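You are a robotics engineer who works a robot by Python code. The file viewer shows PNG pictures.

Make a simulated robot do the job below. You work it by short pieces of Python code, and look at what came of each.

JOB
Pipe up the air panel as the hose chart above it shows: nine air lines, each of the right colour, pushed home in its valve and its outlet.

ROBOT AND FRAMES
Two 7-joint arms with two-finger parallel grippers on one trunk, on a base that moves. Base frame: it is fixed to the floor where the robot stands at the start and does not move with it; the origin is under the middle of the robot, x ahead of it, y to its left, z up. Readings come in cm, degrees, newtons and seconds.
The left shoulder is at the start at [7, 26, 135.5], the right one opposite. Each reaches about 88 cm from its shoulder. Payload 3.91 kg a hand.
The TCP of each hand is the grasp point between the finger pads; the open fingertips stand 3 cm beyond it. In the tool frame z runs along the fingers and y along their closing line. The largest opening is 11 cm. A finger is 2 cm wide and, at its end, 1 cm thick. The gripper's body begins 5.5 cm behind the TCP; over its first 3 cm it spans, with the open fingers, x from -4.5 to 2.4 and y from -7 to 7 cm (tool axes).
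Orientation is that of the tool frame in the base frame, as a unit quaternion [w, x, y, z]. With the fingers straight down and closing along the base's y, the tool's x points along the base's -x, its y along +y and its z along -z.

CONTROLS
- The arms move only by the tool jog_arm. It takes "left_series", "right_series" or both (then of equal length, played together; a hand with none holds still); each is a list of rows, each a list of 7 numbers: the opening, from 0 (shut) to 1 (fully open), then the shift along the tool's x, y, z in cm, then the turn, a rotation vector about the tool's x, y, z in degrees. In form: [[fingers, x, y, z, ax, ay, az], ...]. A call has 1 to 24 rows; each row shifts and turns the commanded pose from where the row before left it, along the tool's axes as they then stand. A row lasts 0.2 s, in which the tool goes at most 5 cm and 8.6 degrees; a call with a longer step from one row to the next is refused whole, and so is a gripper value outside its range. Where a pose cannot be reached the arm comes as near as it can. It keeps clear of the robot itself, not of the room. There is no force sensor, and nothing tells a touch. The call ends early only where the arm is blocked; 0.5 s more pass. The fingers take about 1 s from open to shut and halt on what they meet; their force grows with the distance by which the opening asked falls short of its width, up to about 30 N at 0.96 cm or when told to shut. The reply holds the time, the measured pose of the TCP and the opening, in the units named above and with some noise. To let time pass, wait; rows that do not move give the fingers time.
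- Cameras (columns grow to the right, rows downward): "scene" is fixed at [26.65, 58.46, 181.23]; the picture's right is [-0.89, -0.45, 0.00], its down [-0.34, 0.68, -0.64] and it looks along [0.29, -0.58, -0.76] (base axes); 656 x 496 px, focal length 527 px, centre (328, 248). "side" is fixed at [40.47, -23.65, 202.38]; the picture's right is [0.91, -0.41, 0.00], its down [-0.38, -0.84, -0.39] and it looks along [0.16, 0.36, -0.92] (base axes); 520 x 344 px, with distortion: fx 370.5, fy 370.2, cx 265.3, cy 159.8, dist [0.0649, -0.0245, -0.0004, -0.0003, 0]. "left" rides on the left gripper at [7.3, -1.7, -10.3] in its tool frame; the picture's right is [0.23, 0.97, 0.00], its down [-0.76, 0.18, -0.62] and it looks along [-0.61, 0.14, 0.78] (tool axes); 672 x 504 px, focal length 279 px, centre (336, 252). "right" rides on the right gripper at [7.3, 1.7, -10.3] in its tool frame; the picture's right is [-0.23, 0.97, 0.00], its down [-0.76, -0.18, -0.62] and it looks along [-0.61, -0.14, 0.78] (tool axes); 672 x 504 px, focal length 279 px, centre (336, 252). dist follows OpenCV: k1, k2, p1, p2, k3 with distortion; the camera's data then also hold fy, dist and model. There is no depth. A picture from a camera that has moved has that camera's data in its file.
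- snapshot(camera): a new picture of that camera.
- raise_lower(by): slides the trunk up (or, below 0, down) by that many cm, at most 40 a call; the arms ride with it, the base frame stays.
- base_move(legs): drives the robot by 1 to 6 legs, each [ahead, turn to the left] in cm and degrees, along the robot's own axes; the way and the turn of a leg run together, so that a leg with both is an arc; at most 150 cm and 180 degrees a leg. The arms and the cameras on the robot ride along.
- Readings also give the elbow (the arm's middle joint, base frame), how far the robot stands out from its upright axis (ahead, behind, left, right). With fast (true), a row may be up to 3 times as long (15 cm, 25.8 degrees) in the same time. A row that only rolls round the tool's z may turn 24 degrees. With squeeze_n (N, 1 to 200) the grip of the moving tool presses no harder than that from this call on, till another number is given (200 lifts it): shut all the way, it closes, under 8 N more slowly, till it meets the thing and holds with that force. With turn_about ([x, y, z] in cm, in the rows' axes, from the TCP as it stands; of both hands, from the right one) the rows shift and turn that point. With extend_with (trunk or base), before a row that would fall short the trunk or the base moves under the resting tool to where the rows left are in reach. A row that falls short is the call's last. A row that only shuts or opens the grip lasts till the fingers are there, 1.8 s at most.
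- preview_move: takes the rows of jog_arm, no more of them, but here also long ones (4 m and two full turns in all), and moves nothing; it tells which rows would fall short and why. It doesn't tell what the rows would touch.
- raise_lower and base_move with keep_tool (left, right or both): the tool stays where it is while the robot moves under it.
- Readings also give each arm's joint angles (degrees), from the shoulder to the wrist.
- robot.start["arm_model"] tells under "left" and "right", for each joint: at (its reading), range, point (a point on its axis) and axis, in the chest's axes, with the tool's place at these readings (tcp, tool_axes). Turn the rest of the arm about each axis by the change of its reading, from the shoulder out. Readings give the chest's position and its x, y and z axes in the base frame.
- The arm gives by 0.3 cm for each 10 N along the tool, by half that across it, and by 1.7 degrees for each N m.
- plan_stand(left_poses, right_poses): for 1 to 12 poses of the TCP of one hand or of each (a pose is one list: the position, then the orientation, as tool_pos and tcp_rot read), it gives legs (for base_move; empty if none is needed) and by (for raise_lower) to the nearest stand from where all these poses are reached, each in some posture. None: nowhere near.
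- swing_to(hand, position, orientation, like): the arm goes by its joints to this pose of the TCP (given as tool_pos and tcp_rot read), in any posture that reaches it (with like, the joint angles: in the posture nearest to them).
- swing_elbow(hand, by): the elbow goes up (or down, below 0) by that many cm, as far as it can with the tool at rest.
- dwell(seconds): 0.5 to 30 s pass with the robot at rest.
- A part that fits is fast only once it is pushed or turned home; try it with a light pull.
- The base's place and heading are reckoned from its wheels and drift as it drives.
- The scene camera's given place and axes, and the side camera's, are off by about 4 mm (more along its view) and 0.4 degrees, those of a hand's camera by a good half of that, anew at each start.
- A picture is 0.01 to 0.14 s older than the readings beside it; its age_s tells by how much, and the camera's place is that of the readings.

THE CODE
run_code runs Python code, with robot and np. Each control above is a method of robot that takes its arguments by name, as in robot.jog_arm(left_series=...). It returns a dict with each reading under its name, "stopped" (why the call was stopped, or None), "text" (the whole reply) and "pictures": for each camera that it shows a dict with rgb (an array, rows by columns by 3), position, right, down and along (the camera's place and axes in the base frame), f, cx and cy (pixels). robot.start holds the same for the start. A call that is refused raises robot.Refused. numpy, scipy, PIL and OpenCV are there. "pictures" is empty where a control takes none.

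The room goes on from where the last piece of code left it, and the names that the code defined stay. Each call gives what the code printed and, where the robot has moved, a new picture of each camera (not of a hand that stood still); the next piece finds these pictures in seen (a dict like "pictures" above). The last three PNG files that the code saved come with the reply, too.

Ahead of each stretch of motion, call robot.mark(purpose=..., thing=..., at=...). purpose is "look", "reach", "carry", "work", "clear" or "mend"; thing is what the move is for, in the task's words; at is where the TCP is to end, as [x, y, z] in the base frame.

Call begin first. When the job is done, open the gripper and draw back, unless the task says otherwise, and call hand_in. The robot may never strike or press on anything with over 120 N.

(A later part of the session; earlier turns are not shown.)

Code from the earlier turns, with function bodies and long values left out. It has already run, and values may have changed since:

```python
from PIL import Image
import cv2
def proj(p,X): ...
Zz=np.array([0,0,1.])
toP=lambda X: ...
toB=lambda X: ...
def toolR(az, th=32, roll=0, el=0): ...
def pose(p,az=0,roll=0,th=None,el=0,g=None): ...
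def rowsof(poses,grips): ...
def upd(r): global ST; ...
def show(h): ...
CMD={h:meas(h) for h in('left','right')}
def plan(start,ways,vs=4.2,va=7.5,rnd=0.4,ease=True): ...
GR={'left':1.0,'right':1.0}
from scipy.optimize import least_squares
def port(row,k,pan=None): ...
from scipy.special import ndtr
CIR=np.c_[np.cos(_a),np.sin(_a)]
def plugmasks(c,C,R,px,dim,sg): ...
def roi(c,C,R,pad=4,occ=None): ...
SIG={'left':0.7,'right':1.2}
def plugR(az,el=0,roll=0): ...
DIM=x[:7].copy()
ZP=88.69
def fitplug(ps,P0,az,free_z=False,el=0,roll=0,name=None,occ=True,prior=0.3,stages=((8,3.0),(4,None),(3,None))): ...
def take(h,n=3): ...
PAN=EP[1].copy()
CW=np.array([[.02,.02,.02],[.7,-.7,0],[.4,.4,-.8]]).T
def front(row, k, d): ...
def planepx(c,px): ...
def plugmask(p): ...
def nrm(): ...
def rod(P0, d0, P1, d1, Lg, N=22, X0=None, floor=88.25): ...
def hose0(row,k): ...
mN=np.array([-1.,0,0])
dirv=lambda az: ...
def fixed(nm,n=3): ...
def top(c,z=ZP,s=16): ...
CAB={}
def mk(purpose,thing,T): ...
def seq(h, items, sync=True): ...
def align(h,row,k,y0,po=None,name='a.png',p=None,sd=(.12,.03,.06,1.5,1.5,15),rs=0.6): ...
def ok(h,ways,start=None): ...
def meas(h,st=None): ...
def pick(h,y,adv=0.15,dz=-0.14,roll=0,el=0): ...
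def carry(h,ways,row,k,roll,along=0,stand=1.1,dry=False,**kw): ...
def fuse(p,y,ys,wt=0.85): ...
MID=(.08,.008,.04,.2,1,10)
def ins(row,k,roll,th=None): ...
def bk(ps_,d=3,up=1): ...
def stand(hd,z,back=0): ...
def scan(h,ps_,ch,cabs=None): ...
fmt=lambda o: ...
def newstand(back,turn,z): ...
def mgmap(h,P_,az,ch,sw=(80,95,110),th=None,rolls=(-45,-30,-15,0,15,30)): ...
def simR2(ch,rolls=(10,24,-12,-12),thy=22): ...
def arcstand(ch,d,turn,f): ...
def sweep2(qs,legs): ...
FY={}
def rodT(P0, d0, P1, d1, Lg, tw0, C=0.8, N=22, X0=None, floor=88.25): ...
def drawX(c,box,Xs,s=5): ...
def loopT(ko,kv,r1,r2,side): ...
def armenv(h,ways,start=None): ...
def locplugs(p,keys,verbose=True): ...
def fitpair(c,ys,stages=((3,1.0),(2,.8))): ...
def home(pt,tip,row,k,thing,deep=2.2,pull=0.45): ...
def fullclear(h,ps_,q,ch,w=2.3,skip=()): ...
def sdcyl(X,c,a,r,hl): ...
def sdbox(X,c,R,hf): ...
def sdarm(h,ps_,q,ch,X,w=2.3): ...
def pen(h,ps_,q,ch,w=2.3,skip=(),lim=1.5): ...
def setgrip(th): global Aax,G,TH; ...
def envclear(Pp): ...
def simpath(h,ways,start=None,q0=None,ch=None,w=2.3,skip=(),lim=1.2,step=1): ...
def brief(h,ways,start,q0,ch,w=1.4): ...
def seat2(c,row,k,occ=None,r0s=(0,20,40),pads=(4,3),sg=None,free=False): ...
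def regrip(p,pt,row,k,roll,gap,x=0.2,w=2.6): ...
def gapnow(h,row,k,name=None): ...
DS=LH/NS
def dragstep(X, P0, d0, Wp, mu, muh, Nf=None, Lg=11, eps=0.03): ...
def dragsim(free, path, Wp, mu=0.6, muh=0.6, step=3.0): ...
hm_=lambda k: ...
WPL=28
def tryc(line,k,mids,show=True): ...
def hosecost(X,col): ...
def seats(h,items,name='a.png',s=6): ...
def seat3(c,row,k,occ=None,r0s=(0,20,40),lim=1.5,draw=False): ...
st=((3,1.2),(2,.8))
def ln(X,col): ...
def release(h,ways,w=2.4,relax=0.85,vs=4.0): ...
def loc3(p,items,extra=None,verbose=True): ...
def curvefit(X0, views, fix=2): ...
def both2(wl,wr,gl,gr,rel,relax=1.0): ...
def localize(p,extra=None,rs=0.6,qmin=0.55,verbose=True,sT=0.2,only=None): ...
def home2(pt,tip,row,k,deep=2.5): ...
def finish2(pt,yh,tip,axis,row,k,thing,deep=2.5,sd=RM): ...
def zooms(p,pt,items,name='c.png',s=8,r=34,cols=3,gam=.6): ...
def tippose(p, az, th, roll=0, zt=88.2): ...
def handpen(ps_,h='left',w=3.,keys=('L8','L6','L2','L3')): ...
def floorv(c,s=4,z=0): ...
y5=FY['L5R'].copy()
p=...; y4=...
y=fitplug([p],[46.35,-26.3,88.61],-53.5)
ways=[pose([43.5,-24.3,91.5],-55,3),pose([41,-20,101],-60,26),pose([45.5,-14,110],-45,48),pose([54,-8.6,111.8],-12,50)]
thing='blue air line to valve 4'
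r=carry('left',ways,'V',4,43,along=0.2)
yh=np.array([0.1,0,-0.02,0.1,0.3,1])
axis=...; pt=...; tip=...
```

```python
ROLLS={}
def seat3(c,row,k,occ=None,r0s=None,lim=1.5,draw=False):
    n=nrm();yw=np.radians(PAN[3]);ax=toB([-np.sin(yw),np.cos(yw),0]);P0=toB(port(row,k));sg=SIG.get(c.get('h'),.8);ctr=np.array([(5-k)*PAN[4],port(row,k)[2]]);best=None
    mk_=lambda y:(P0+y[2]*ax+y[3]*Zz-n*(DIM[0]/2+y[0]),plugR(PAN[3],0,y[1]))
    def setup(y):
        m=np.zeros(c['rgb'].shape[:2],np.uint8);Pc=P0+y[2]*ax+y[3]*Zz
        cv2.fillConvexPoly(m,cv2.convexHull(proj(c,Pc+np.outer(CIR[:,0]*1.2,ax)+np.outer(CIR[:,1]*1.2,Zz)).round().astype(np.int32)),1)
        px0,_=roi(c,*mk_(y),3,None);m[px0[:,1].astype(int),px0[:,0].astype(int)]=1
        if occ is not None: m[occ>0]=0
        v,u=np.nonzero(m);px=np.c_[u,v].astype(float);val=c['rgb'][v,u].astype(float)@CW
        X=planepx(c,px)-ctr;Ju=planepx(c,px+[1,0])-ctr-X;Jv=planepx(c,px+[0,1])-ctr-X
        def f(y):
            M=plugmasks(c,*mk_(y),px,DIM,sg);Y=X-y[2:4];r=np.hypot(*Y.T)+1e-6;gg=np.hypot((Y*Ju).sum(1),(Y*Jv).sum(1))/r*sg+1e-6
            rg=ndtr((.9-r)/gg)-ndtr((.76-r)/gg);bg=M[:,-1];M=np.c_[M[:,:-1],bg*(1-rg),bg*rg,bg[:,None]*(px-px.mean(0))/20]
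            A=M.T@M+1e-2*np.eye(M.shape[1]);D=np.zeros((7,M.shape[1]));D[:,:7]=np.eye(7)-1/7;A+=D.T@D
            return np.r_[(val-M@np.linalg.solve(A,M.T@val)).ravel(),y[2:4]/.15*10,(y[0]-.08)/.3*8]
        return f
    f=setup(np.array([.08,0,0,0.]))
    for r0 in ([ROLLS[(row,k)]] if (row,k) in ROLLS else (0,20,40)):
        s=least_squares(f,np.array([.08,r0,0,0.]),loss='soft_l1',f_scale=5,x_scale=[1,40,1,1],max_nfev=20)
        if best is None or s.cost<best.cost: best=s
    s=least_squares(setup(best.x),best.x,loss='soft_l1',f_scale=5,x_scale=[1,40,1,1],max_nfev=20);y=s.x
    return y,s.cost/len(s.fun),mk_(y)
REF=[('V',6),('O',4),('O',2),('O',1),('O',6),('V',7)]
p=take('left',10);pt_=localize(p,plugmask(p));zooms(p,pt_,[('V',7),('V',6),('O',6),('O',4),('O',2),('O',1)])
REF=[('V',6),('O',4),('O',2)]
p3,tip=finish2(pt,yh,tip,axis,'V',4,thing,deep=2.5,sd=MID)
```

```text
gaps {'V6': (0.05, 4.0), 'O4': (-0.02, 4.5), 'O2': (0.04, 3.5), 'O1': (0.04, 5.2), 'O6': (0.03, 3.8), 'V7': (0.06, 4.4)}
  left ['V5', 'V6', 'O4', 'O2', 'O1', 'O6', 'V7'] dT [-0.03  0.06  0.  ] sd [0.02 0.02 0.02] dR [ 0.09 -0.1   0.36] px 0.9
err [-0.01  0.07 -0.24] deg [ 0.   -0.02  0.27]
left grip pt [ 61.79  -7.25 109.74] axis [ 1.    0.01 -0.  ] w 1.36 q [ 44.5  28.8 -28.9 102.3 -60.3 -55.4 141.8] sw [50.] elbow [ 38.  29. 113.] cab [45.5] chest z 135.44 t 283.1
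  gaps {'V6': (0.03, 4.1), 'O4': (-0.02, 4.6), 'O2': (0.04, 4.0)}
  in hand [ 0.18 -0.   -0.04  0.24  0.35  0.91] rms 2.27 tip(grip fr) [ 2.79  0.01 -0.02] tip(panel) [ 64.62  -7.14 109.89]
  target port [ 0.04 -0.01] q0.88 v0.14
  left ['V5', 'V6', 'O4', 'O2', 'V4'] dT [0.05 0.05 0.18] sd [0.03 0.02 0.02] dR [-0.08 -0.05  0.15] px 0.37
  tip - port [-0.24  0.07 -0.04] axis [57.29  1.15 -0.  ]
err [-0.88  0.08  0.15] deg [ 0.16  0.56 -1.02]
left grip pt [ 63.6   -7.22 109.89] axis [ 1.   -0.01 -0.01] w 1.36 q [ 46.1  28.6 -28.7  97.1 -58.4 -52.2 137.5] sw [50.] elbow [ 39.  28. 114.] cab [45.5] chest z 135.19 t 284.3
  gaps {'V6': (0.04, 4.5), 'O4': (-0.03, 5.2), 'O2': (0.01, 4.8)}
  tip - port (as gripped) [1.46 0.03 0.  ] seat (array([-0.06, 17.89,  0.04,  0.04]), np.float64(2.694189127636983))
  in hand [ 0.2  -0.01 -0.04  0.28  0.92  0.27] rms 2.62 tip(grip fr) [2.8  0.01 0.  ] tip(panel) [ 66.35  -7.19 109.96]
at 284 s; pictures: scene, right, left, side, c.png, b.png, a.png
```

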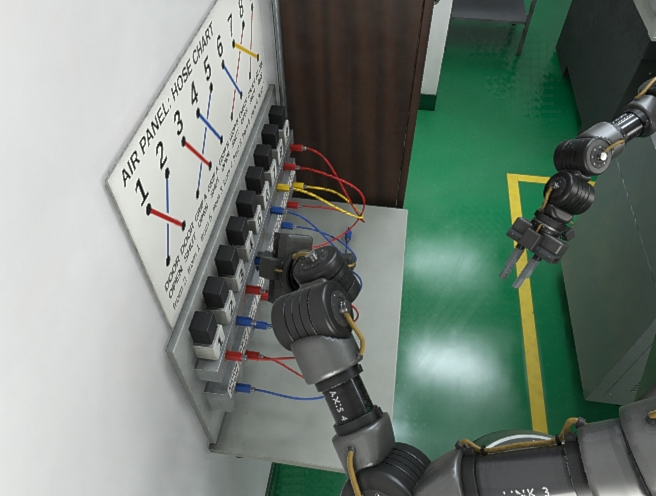

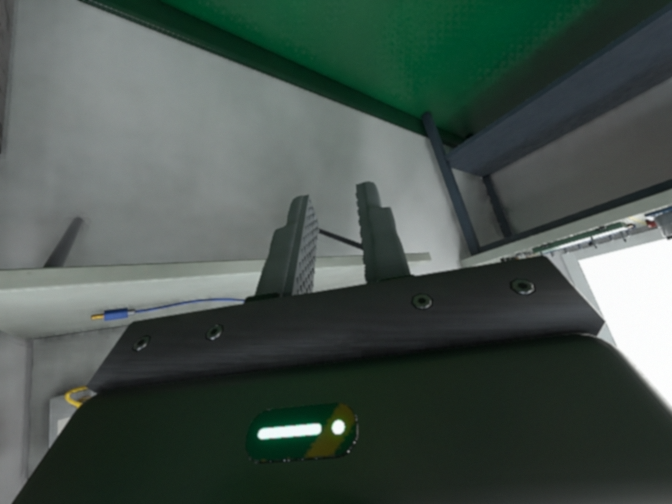

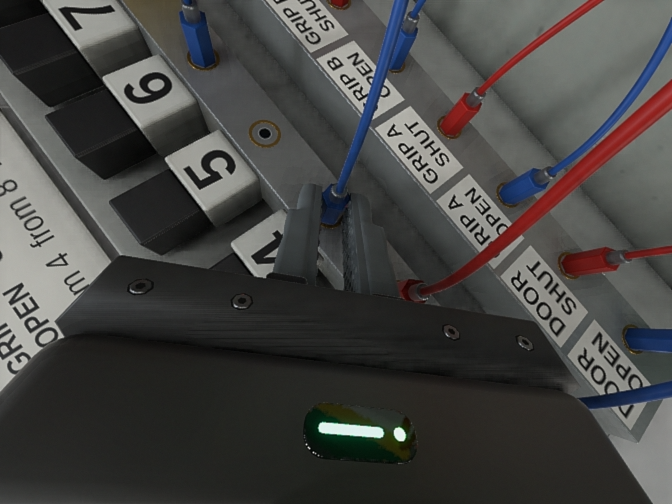

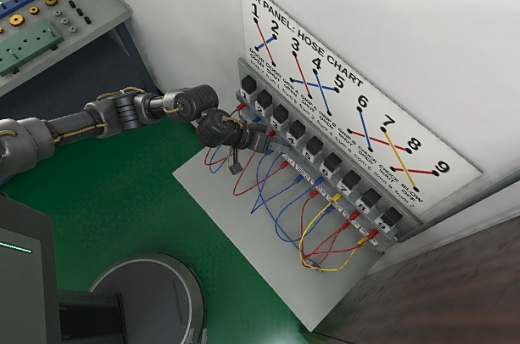

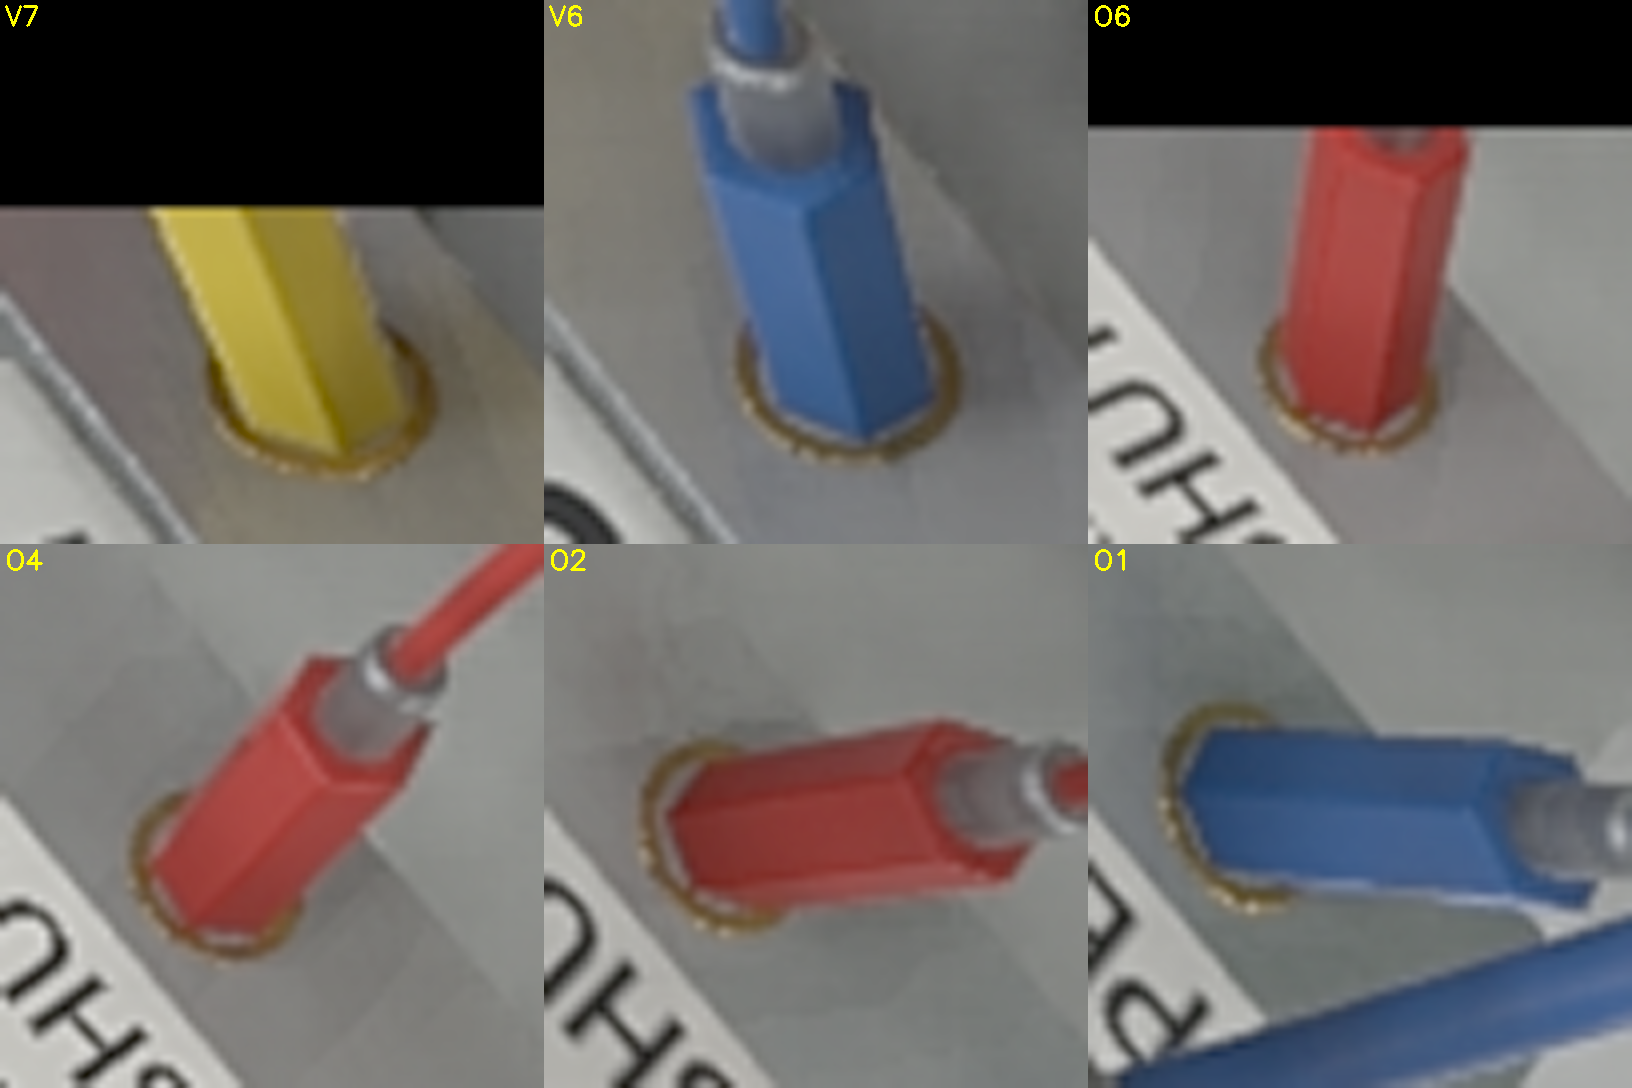

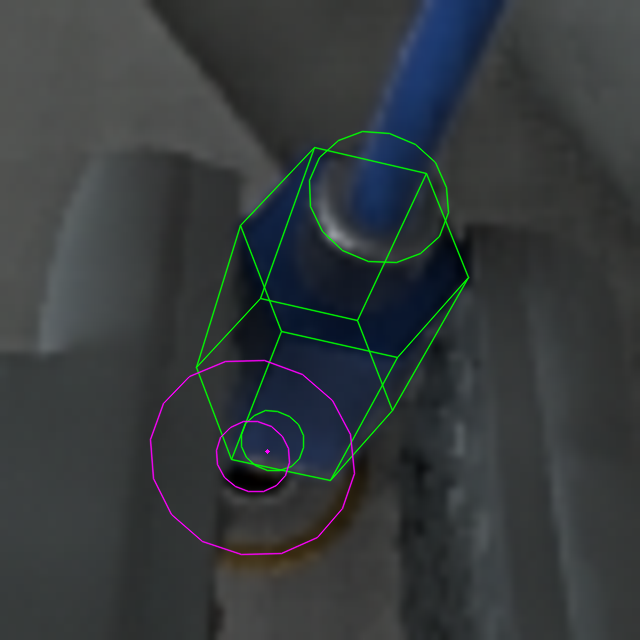

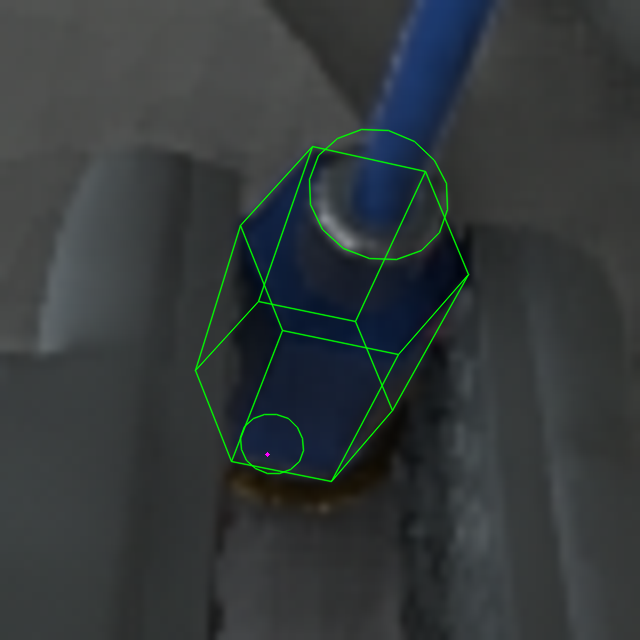

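```python
S=fixed('scene',5);D=fixed('side',5)
Xs=[loopT(5,4,6,43,sd_) for sd_ in 'LR'];Xs=[x if not isinstance(x,tuple) else x[0] for x in Xs]
Image.fromarray(drawX(D,(220,130,380,280),Xs+[CAB[k] for k in('L3','L8','L6','L2')],s=7)).save('b.png')
CAB['L5']=Xs[1]
def diag(P,az=-52,th=51,zt=88.2): return tippose(np.array(P[:2])+0.68*dirv(az)[:2],az,th,0,zt)
T,R=meas('left');g=diag(FY['L4R']);pre=bk(g,2.6,0)
ways=[bk((T,R),2.6,0.6),pose([55,-10,114],-14,48),pose([45.5,-17,110],-45,45),pose([39.5,-23,100],-58,18,th=44),bk(g,8,-2),pre]
simpath('left',ways+[g],w=3.6,lim=1.5,skip=[('V',4)]);
```

```text
[ 62.4  -6.2 111.5] mg 17(j5) sw 50 hand 5.7 arm 11.8 {'V3fin': 1.0}
   [ 58.8  -7.7 112.9] mg 13(j5) sw 50 hand 8.3 arm 13.6 {'L5fin': 1.4}
   [ 55.4  -9.8 113.6] mg 13(j5) sw 49 hand 10.5 arm 15.0 {'L5fin': 1.5}
   [ 52.8 -11.6 113.1] mg 13(j5) sw 49 hand 11.8 arm 15.3 {}
   [ 50.5 -13.3 112.1] mg 13(j5) sw 48 hand 12.7 arm 14.9 {}
   [ 48.3 -15.  111.1] mg 13(j5) sw 48 hand 13.7 arm 14.5 {}
   [ 45.9 -16.8 109.5] mg 12(j5) sw 49 hand 15.0 arm 14.3 {}
   [ 43.9 -18.7 107.2] mg 13(j5) sw 49 hand 16.6 arm 14.8 {}
   [ 42.3 -20.2 104.6] mg 15(j5) sw 49 hand 18.0 arm 15.4 {}
   [ 40.9 -21.8 102. ] mg 18(j5) sw 48 hand 16.1 arm 14.4 {}
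   [ 41.1 -23.9  99.2] mg 28(j5) sw 46 hand 13.7 arm 13.8 {}
   [ 43.3 -26.1  96.4] mg 33(j2) sw 46 hand 10.2 arm 13.8 {}
   [ 45.9 -28.3  93.9] mg 31(j2) sw 48 hand 6.7 arm 14.1 {'L3hou': 1.4}
   [ 48.5 -30.7  91.7] mg 27(j2) sw 51 hand 4.0 arm 11.7 {'L3hou': -0.2}
   [ 50.9 -33.8  90.1] mg 21(j2) sw 52 hand 2.4 arm 10.1 {'L8hou': -0.2, 'L8fin': 1.3, 'L6hou': 0.9, 'L3hou': -0.4, 'L2hou': -0.2, 'L4fin': 1.1}
   [ 51.8 -34.9  88.9] mg 17(j2) sw 53 hand 1.2 arm 8.9 {'L8fla': 1.4, 'L8hou': -1.1, 'L6hou': 0.0, 'L3fla': 1.4, 'L3hou': -0.4, 'L2fla': 1.0, 'L2hou': -1.1, 'L4fin': 1.1}
at 284 s; pictures: b.png
```

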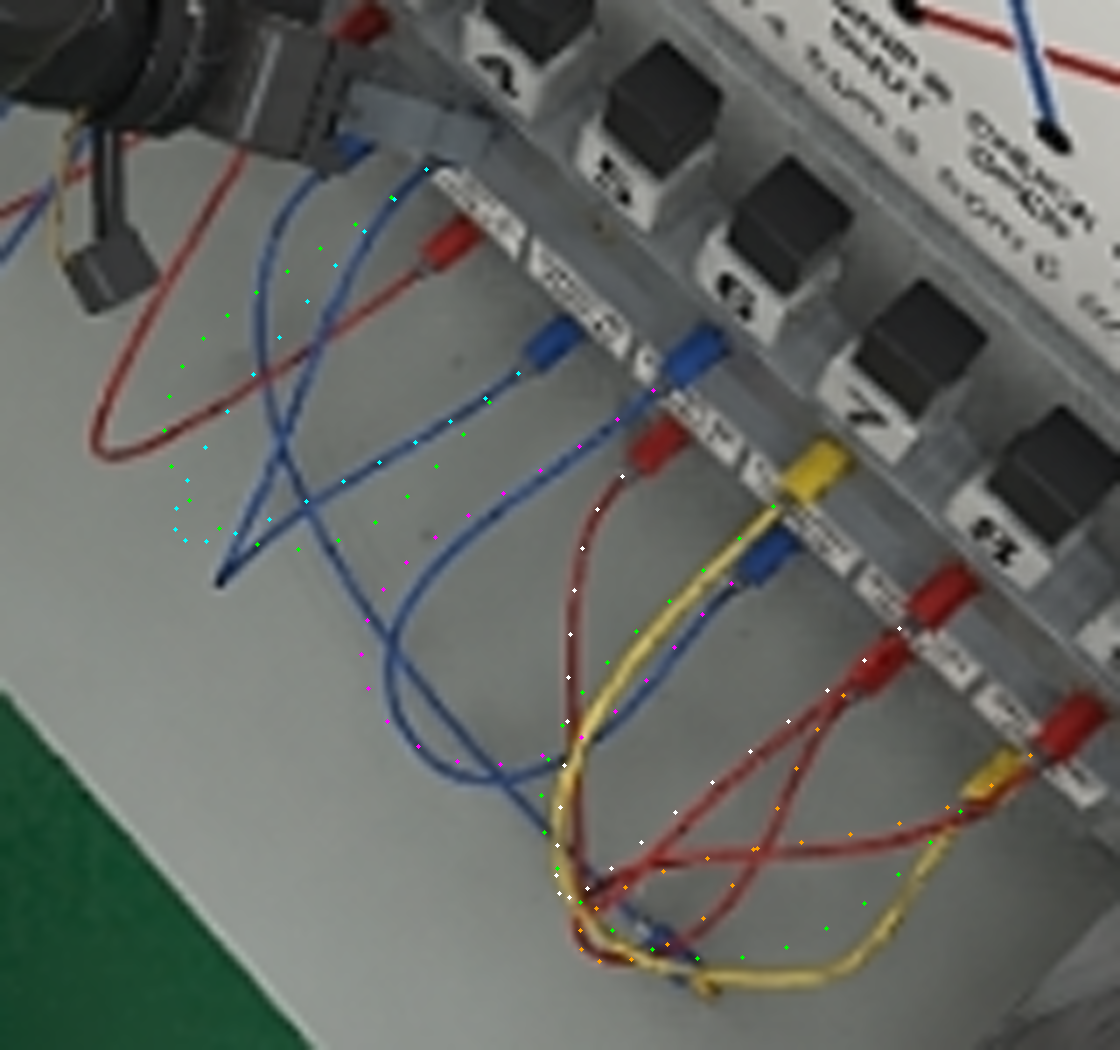

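```python
g=diag(FY['L4R'],-47,51);pre=bk(g,4.2,-0.6)
ways=[bk((T,R),2.6,0.6),pose([55,-10,114],-14,48),pose([45.5,-17,110],-45,45),pose([39.5,-24,100],-54,18,th=44),bk(g,9,-2.5),pre]
simpath('left',ways+[g],w=3.6,lim=1.5,skip=[('V',4)],step=2)
if ok('left',ways+[g]):
    mk('reach','blue air line (GRIP A OPEN to valve 5), valve end',g[0])
    release('left',ways,w=2.4,relax=0.8)
    p=take('left',5);y=fitplug([p],FY['L4R'][:3],FY['L4R'][3],name='a.png');yz_=fitplug([p],y[:3],y[3],free_z=True)
    S=fixed('scene',5);D=fixed('side',5)
    Image.fromarray(np.hstack([drawX(S,(280,130,420,280),[CAB[k] for k in('L2','L8','L6','L3')],s=6),drawX(D,(240,140,390,290),[CAB[k] for k in('L2','L8','L6','L3')],s=6)])).save('b.png')
```

```text
[ 62.4  -6.2 111.5] mg 17(j5) sw 50 hand 5.7 arm 11.7 {'V3fin': 1.0}
   [ 55.5  -9.8 113.6] mg 13(j5) sw 49 hand 10.5 arm 15.0 {'L5fin': 1.5}
   [ 50.7 -13.2 112.2] mg 13(j5) sw 48 hand 12.7 arm 14.9 {}
   [ 46.  -16.8 109.6] mg 12(j5) sw 49 hand 15.0 arm 14.3 {}
   [ 42.2 -20.8 104.5] mg 15(j5) sw 48 hand 18.0 arm 15.3 {}
   [ 41.  -24.7  99.1] mg 31(j5) sw 45 hand 13.8 arm 13.9 {}
   [ 45.6 -28.6  93.6] mg 31(j2) sw 52 hand 6.7 arm 14.4 {}
   [ 50.7 -33.7  89.9] mg 20(j2) sw 57 hand 2.2 arm 9.9 {'L8hou': -0.1, 'L6hou': 0.9, 'L3hou': 0.5, 'L2hou': 0.1, 'L4fin': 0.8}
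   [ 51.8 -34.9  88.9] mg 16(j2) sw 57 hand 1.2 arm 8.9 {'L8hou': -0.9, 'L6hou': -0.1, 'L3hou': 0.5, 'L2fla': 1.5, 'L2hou': -0.8, 'L4fin': 1.0}
err [-0.34  0.12  0.28]
left grip pt [ 49.22 -32.38  91.23] axis [ 0.66 -0.72  0.23] w 2.37 q [ 49.9   1.5 -75.4  64.6  -8.  -46.7  68. ] sw [60.] elbow [ 34.  10. 112.] cab [21.2] chest z 135.31 t 288.4
plug [ 51.29 -34.1   88.69 -87.81   0.     0.  ] rms 2.55
plug [ 51.9  -34.67  88.45 -90.28   0.84   2.18] rms 2.22
at 288 s; pictures: scene, right, left, side, a.png, b.png
```

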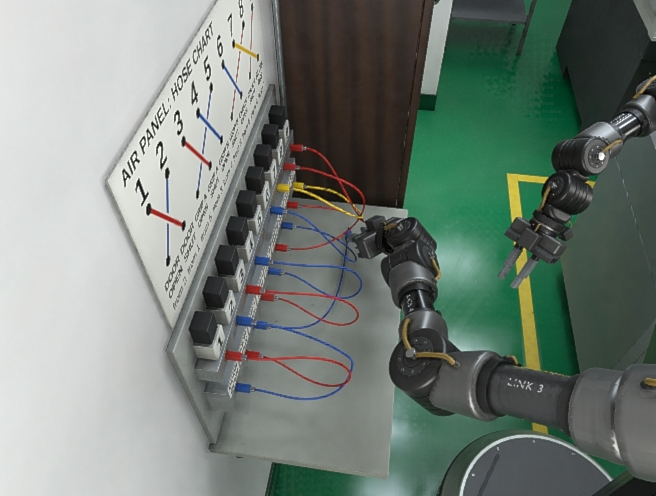

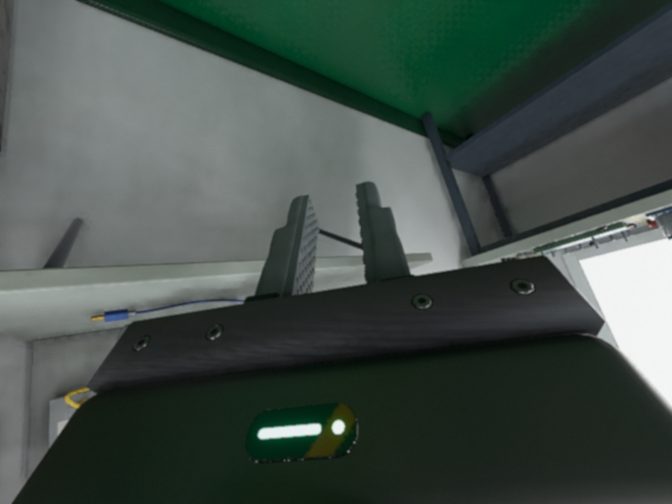

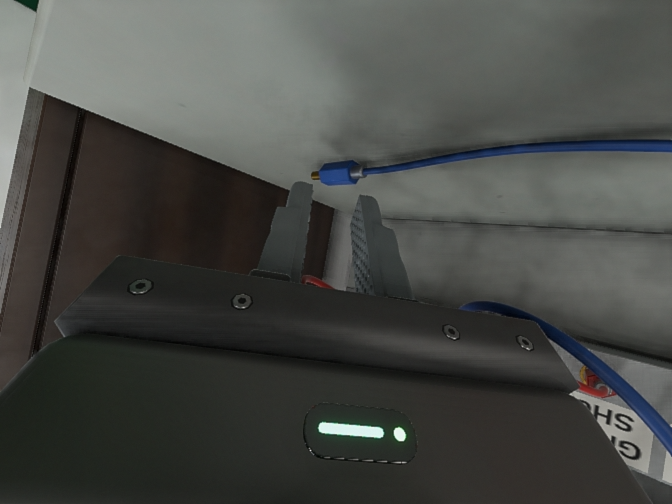

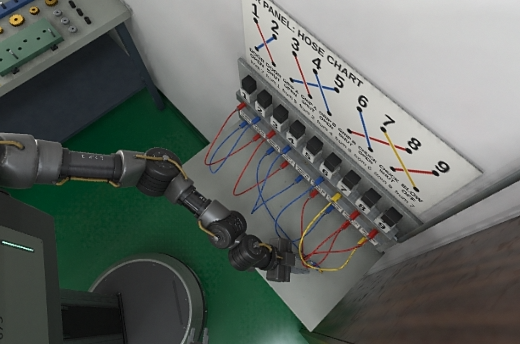

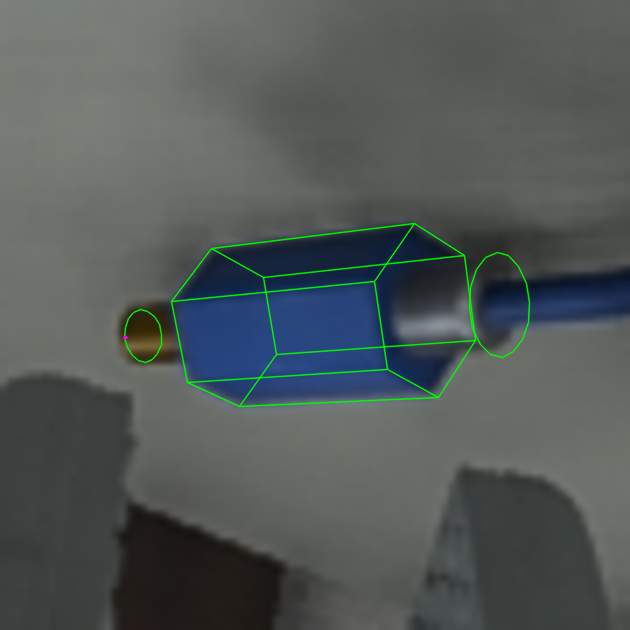

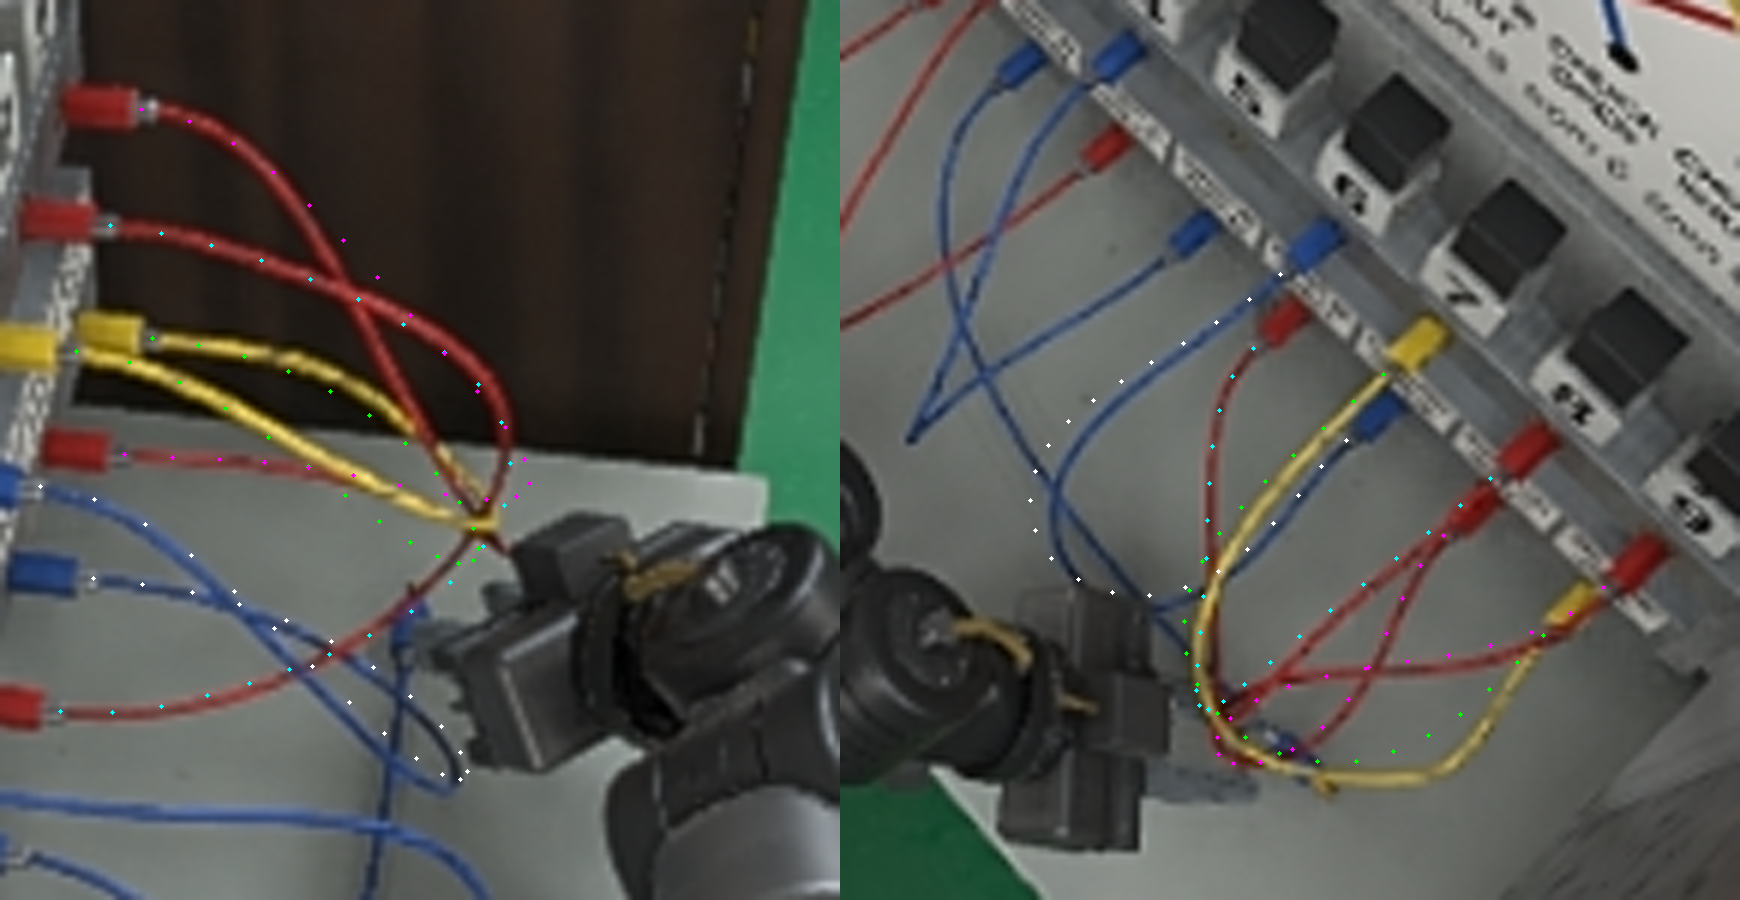

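```python
g=diag([51.42,-34.27],-47,51,88.15)
seq('left',[(bk(g,1.7,0),3.6,2),(g,3.6,2),(None,3.6,1),(None,0,1)])
p=take('left',5);y=fitplug([p],[51.42,-34.27,88.62],-80,name='a.png')
Image.fromarray(cv2.resize(p['rgb'][120:300,230:470].astype(np.uint8),None,fx=4,fy=4,interpolation=cv2.INTER_CUBIC)).save('c.png')
S=fixed('scene',3);D=fixed('side',3)
Image.fromarray(np.hstack([drawX(S,(280,130,420,280),[],s=6),drawX(D,(240,140,390,290),[],s=6)])).save('b.png')
```

```text
err [ 0.26 -0.04  0.07] deg [-0.13 -0.18  0.52]
left grip pt [ 52.17 -34.79  88.93] axis [ 0.67 -0.71  0.23] w 1.21 q [ 52.2  -6.  -76.4  45.2  -6.2 -35.8  67.5] sw [62.] elbow [ 32.   5. 113.] cab [18.5] chest z 135.33 t 290.4
plug [ 51.4  -34.08  88.62 -54.99   0.     0.  ] rms 3.77
at 291 s; pictures: scene, left, side, a.png, c.png, b.png
```

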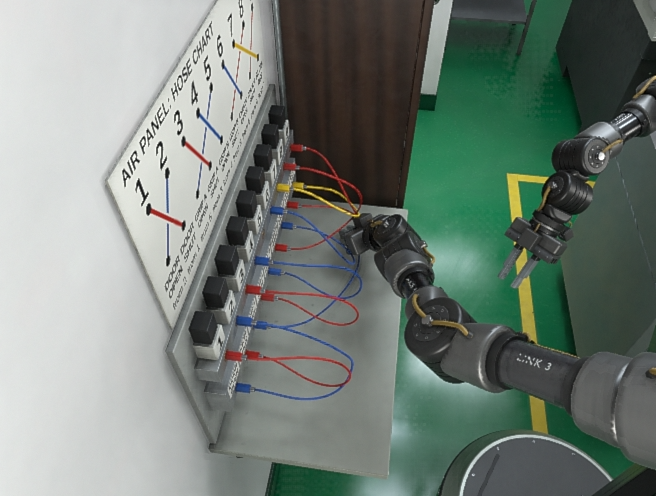

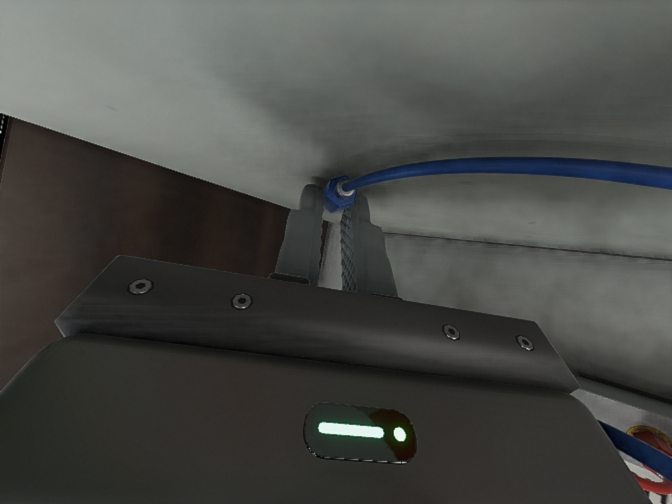

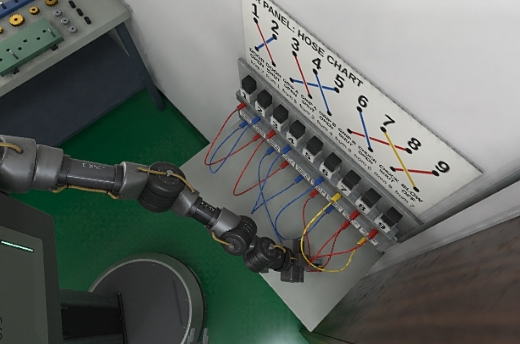

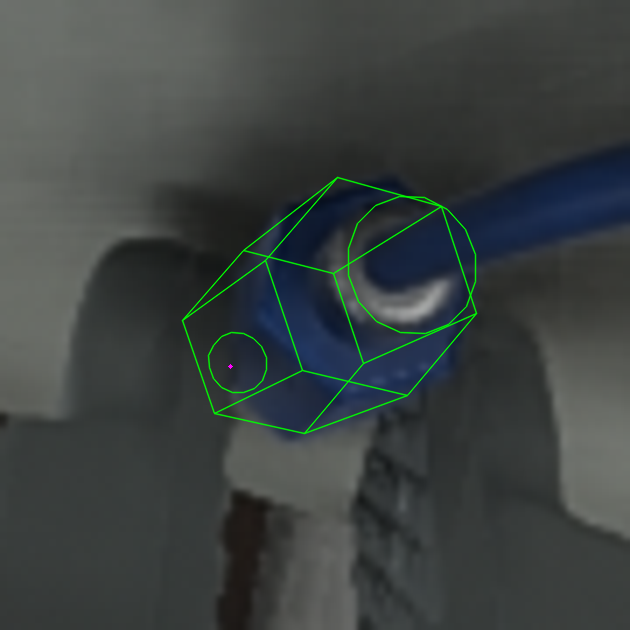

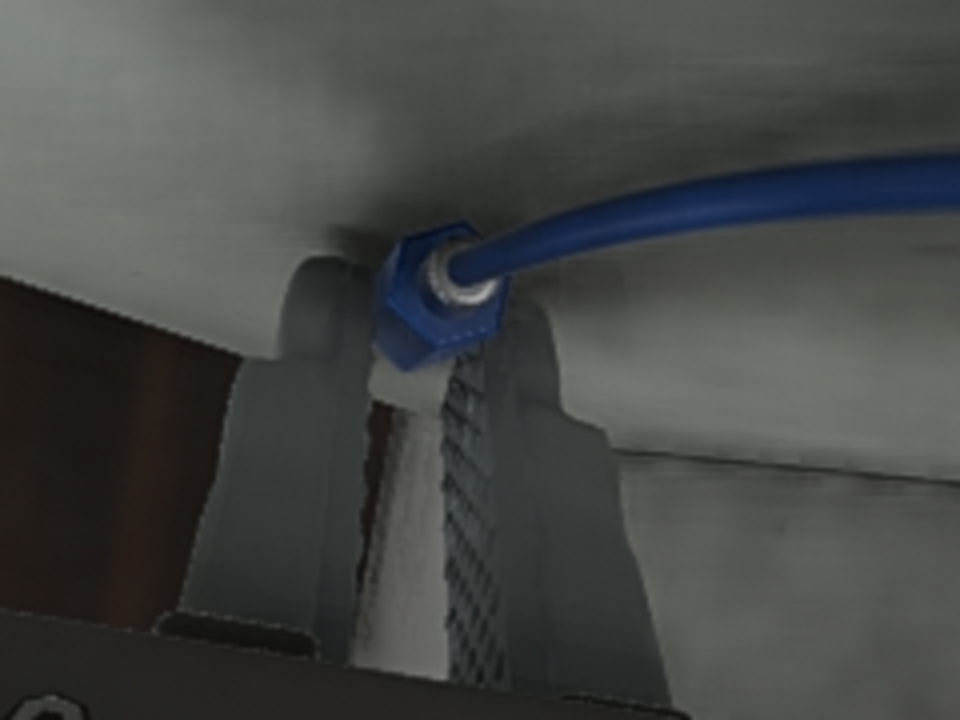

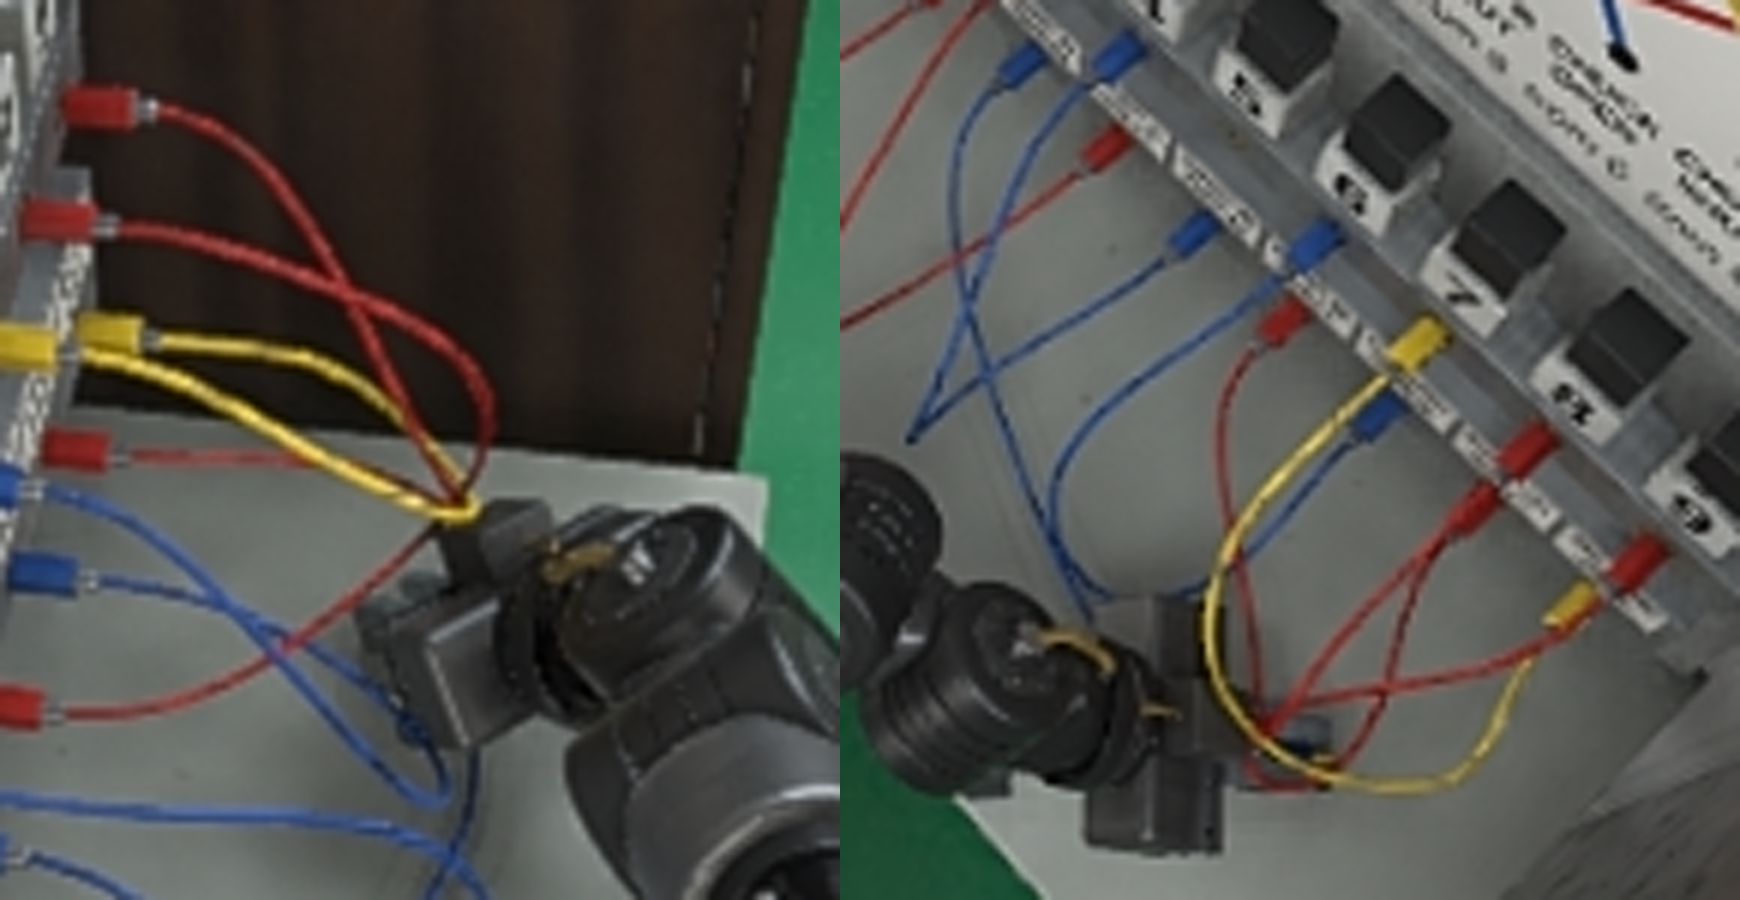

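```python
best=None
for r0 in (20,30,40):
    yy=fitplug([p],[51.5,-34.2,88.65],-50,free_z=True,roll=r0,name='a.png',prior=0.05)
YF=yy
def settle(P,az):
    e=np.array([P[0],P[1],ZP])-2*dirv(az);X=rod(hose0('O',3),mN,e,-dirv(az),11)
    X=X[0] if isinstance(X,tuple) else X
    X=np.r_[X,[e+DS*dirv(az),e+2*DS*dirv(az)]];X[:,2]=np.maximum(X[:,2],88.23);Nf=None;X0=X.copy()
    for i in range(6): X,Nf=dragstep(X,hose0('O',3),mN,WPL,.6,.6,Nf)
    d=X[-1]-X[-3];d/=np.linalg.norm(d);C=X[-3]+2*d
    return np.round([C[0],C[1],np.degrees(np.arctan2(d[1],d[0]))],1),X0[:23:3].round().astype(int).tolist(),X0[:,0].min().round(1)
for P_,az in (((44,-28.5),-68),((44.5,-26),-60),((45,-24),-50),((44,-24),-55),((45,-22),-45)):
    print(P_,az,settle(P_,az))
```

```text
plug [ 51.26 -33.84  88.68 -50.92  -1.04  29.6 ] rms 3.69
plug [ 51.26 -33.84  88.68 -50.91  -1.04  29.55] rms 3.69
plug [ 51.27 -33.85  88.68 -50.94  -1.03  29.62] rms 3.69
(44, -28.5) -68 (array([ 43.3, -28.6, -89.5]), [[62, -1, 99], [57, -2, 98], [53, -4, 95], [49, -6, 92], [46, -10, 90], [44, -15, 89], [42, -20, 88], [43, -25, 89]], np.float64(42.3))
(44.5, -26) -60 (array([ 43.9, -26.3, -79.1]), [[62, -1, 99], [57, -1, 98], [52, -2, 95], [48, -5, 92], [45, -8, 90], [43, -12, 88], [42, -18, 88], [43, -23, 89]], np.float64(41.7))
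(45, -24) -50 (array([ 44.3, -24.4, -72.5]), [[62, -1, 99], [57, -1, 98], [52, -2, 95], [48, -3, 92], [44, -6, 90], [42, -11, 88], [41, -16, 88], [43, -21, 89]], np.float64(41.1))
(44, -24) -55 (array([ 43.3, -24.3, -75.8]), [[62, -1, 99], [57, -1, 98], [52, -2, 95], [48, -3, 92], [44, -6, 90], [42, -11, 88], [41, -16, 88], [42, -21, 89]], np.float64(40.7))
(45, -22) -45 (array([ 44.3, -22.5, -68. ]), [[62, -1, 99], [57, -1, 98], [52, -1, 95], [48, -2, 92], [44, -5, 90], [41, -9, 88], [41, -14, 88], [42, -19, 89]], np.float64(40.5))
at 291 s; pictures: a.png
```

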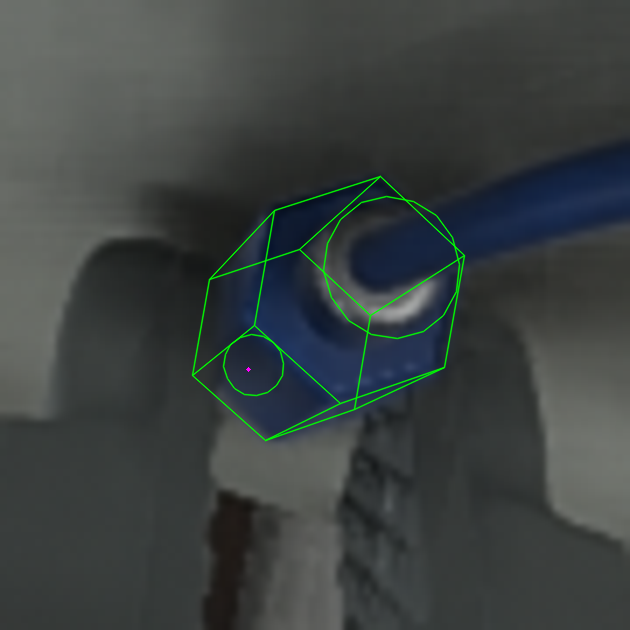

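```python
T,R=meas('left');Ct=R.T@(toB(YF[:3])-T);print(Ct)
def flat(P,az,z=88.72):
    Rn=toolR(az,51);return toB([P[0],P[1],z])-Rn@Ct,Rn
dn=flat([42.7,-24.6],-69);ways=[bk((T,R),3.2,-0.3),flat([44.5,-27],-60,90.3),flat([42.9,-24.9],-68,89.6),dn]
y4=np.array([42.5,-24.7,88.62,-76,0,0]);pre=pose(y4[:3]-0.5*dirv(-76)+[0,0,1.8],-76)
simpath('left',ways+[pre,pose(y4[:3],-76)],w=2.4,lim=1.5,skip=['L4'])
if ok('left',ways+[pre]):
    mk('carry','blue air line (GRIP A OPEN to valve 5), valve end out from under the loops',dn[0])
    ps,_=plan((T,R),ways,vs=3.0);ps2,_=plan(dn,[pre])
    w=2.8/11;rows=rowsof([(T,R)]+ps,[0.]*len(ps))+[[0,0,0,0,0,0,0],[w,0,0,0,0,0,0]]+rowsof([dn]+ps2,[w]*len(ps2));print(len(rows))
    r=upd(robot.jog_arm(left_series=rows));CMD['left']=pre;GR['left']=w;print(r['stopped'],toP(meas('left')[0]-pre[0]));show('left')
    p=take('left',5)
    S=fixed('scene',5);D=fixed('side',5)
    Image.fromarray(np.vstack([top(S),top(D)]).astype(np.uint8)).save('b.png')
```

```text
[ 1.11 -0.    2.15]
   [ 51.  -33.6  90.1] mg 21(j2) sw 61 hand 2.3 arm 10.0 {'L8hou': -0.1, 'L6hou': 0.8, 'L3hou': 0.3, 'L2hou': -0.0}
   [ 48.5 -31.2  90.6] mg 27(j2) sw 61 hand 2.9 arm 10.6 {'L3hou': 0.1}
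   [ 46.  -28.9  90.6] mg 33(j2) sw 63 hand 2.8 arm 10.6 {'L3hou': 0.5}
   [ 44.2 -27.1  90.2] mg 37(j2) sw 66 hand 2.5 arm 10.3 {'L3hou': 1.0}
   [ 43.1 -25.7  89.1] mg 39(j2) sw 68 hand 1.8 arm 9.6 {}
   [ 42.7 -25.   89.8] mg 39(j2) sw 70 hand 3.9 arm 11.7 {'L3hou': 1.3}
   [ 42.4 -24.3  90.2] mg 37(j2) sw 73 hand 5.8 arm 13.7 {'L3hou': 1.1}
   [ 42.5 -24.7  88.6] mg 36(j2) sw 73 hand 4.3 arm 12.2 {'L3hou': 1.0}
10
None [ 0.05 -0.05 -0.05]
left grip pt [ 42.4  -24.26  90.36] axis [ 0.24 -0.97 -0.01] w 2.82 q [ 54.9  14.7 -75.7  81.8 -43.2 -32.8  76.1] sw [74.] elbow [ 39.  17. 115.] cab [29.8] chest z 135.24 t 293.4
at 293 s; pictures: scene, left, side, b.png
```

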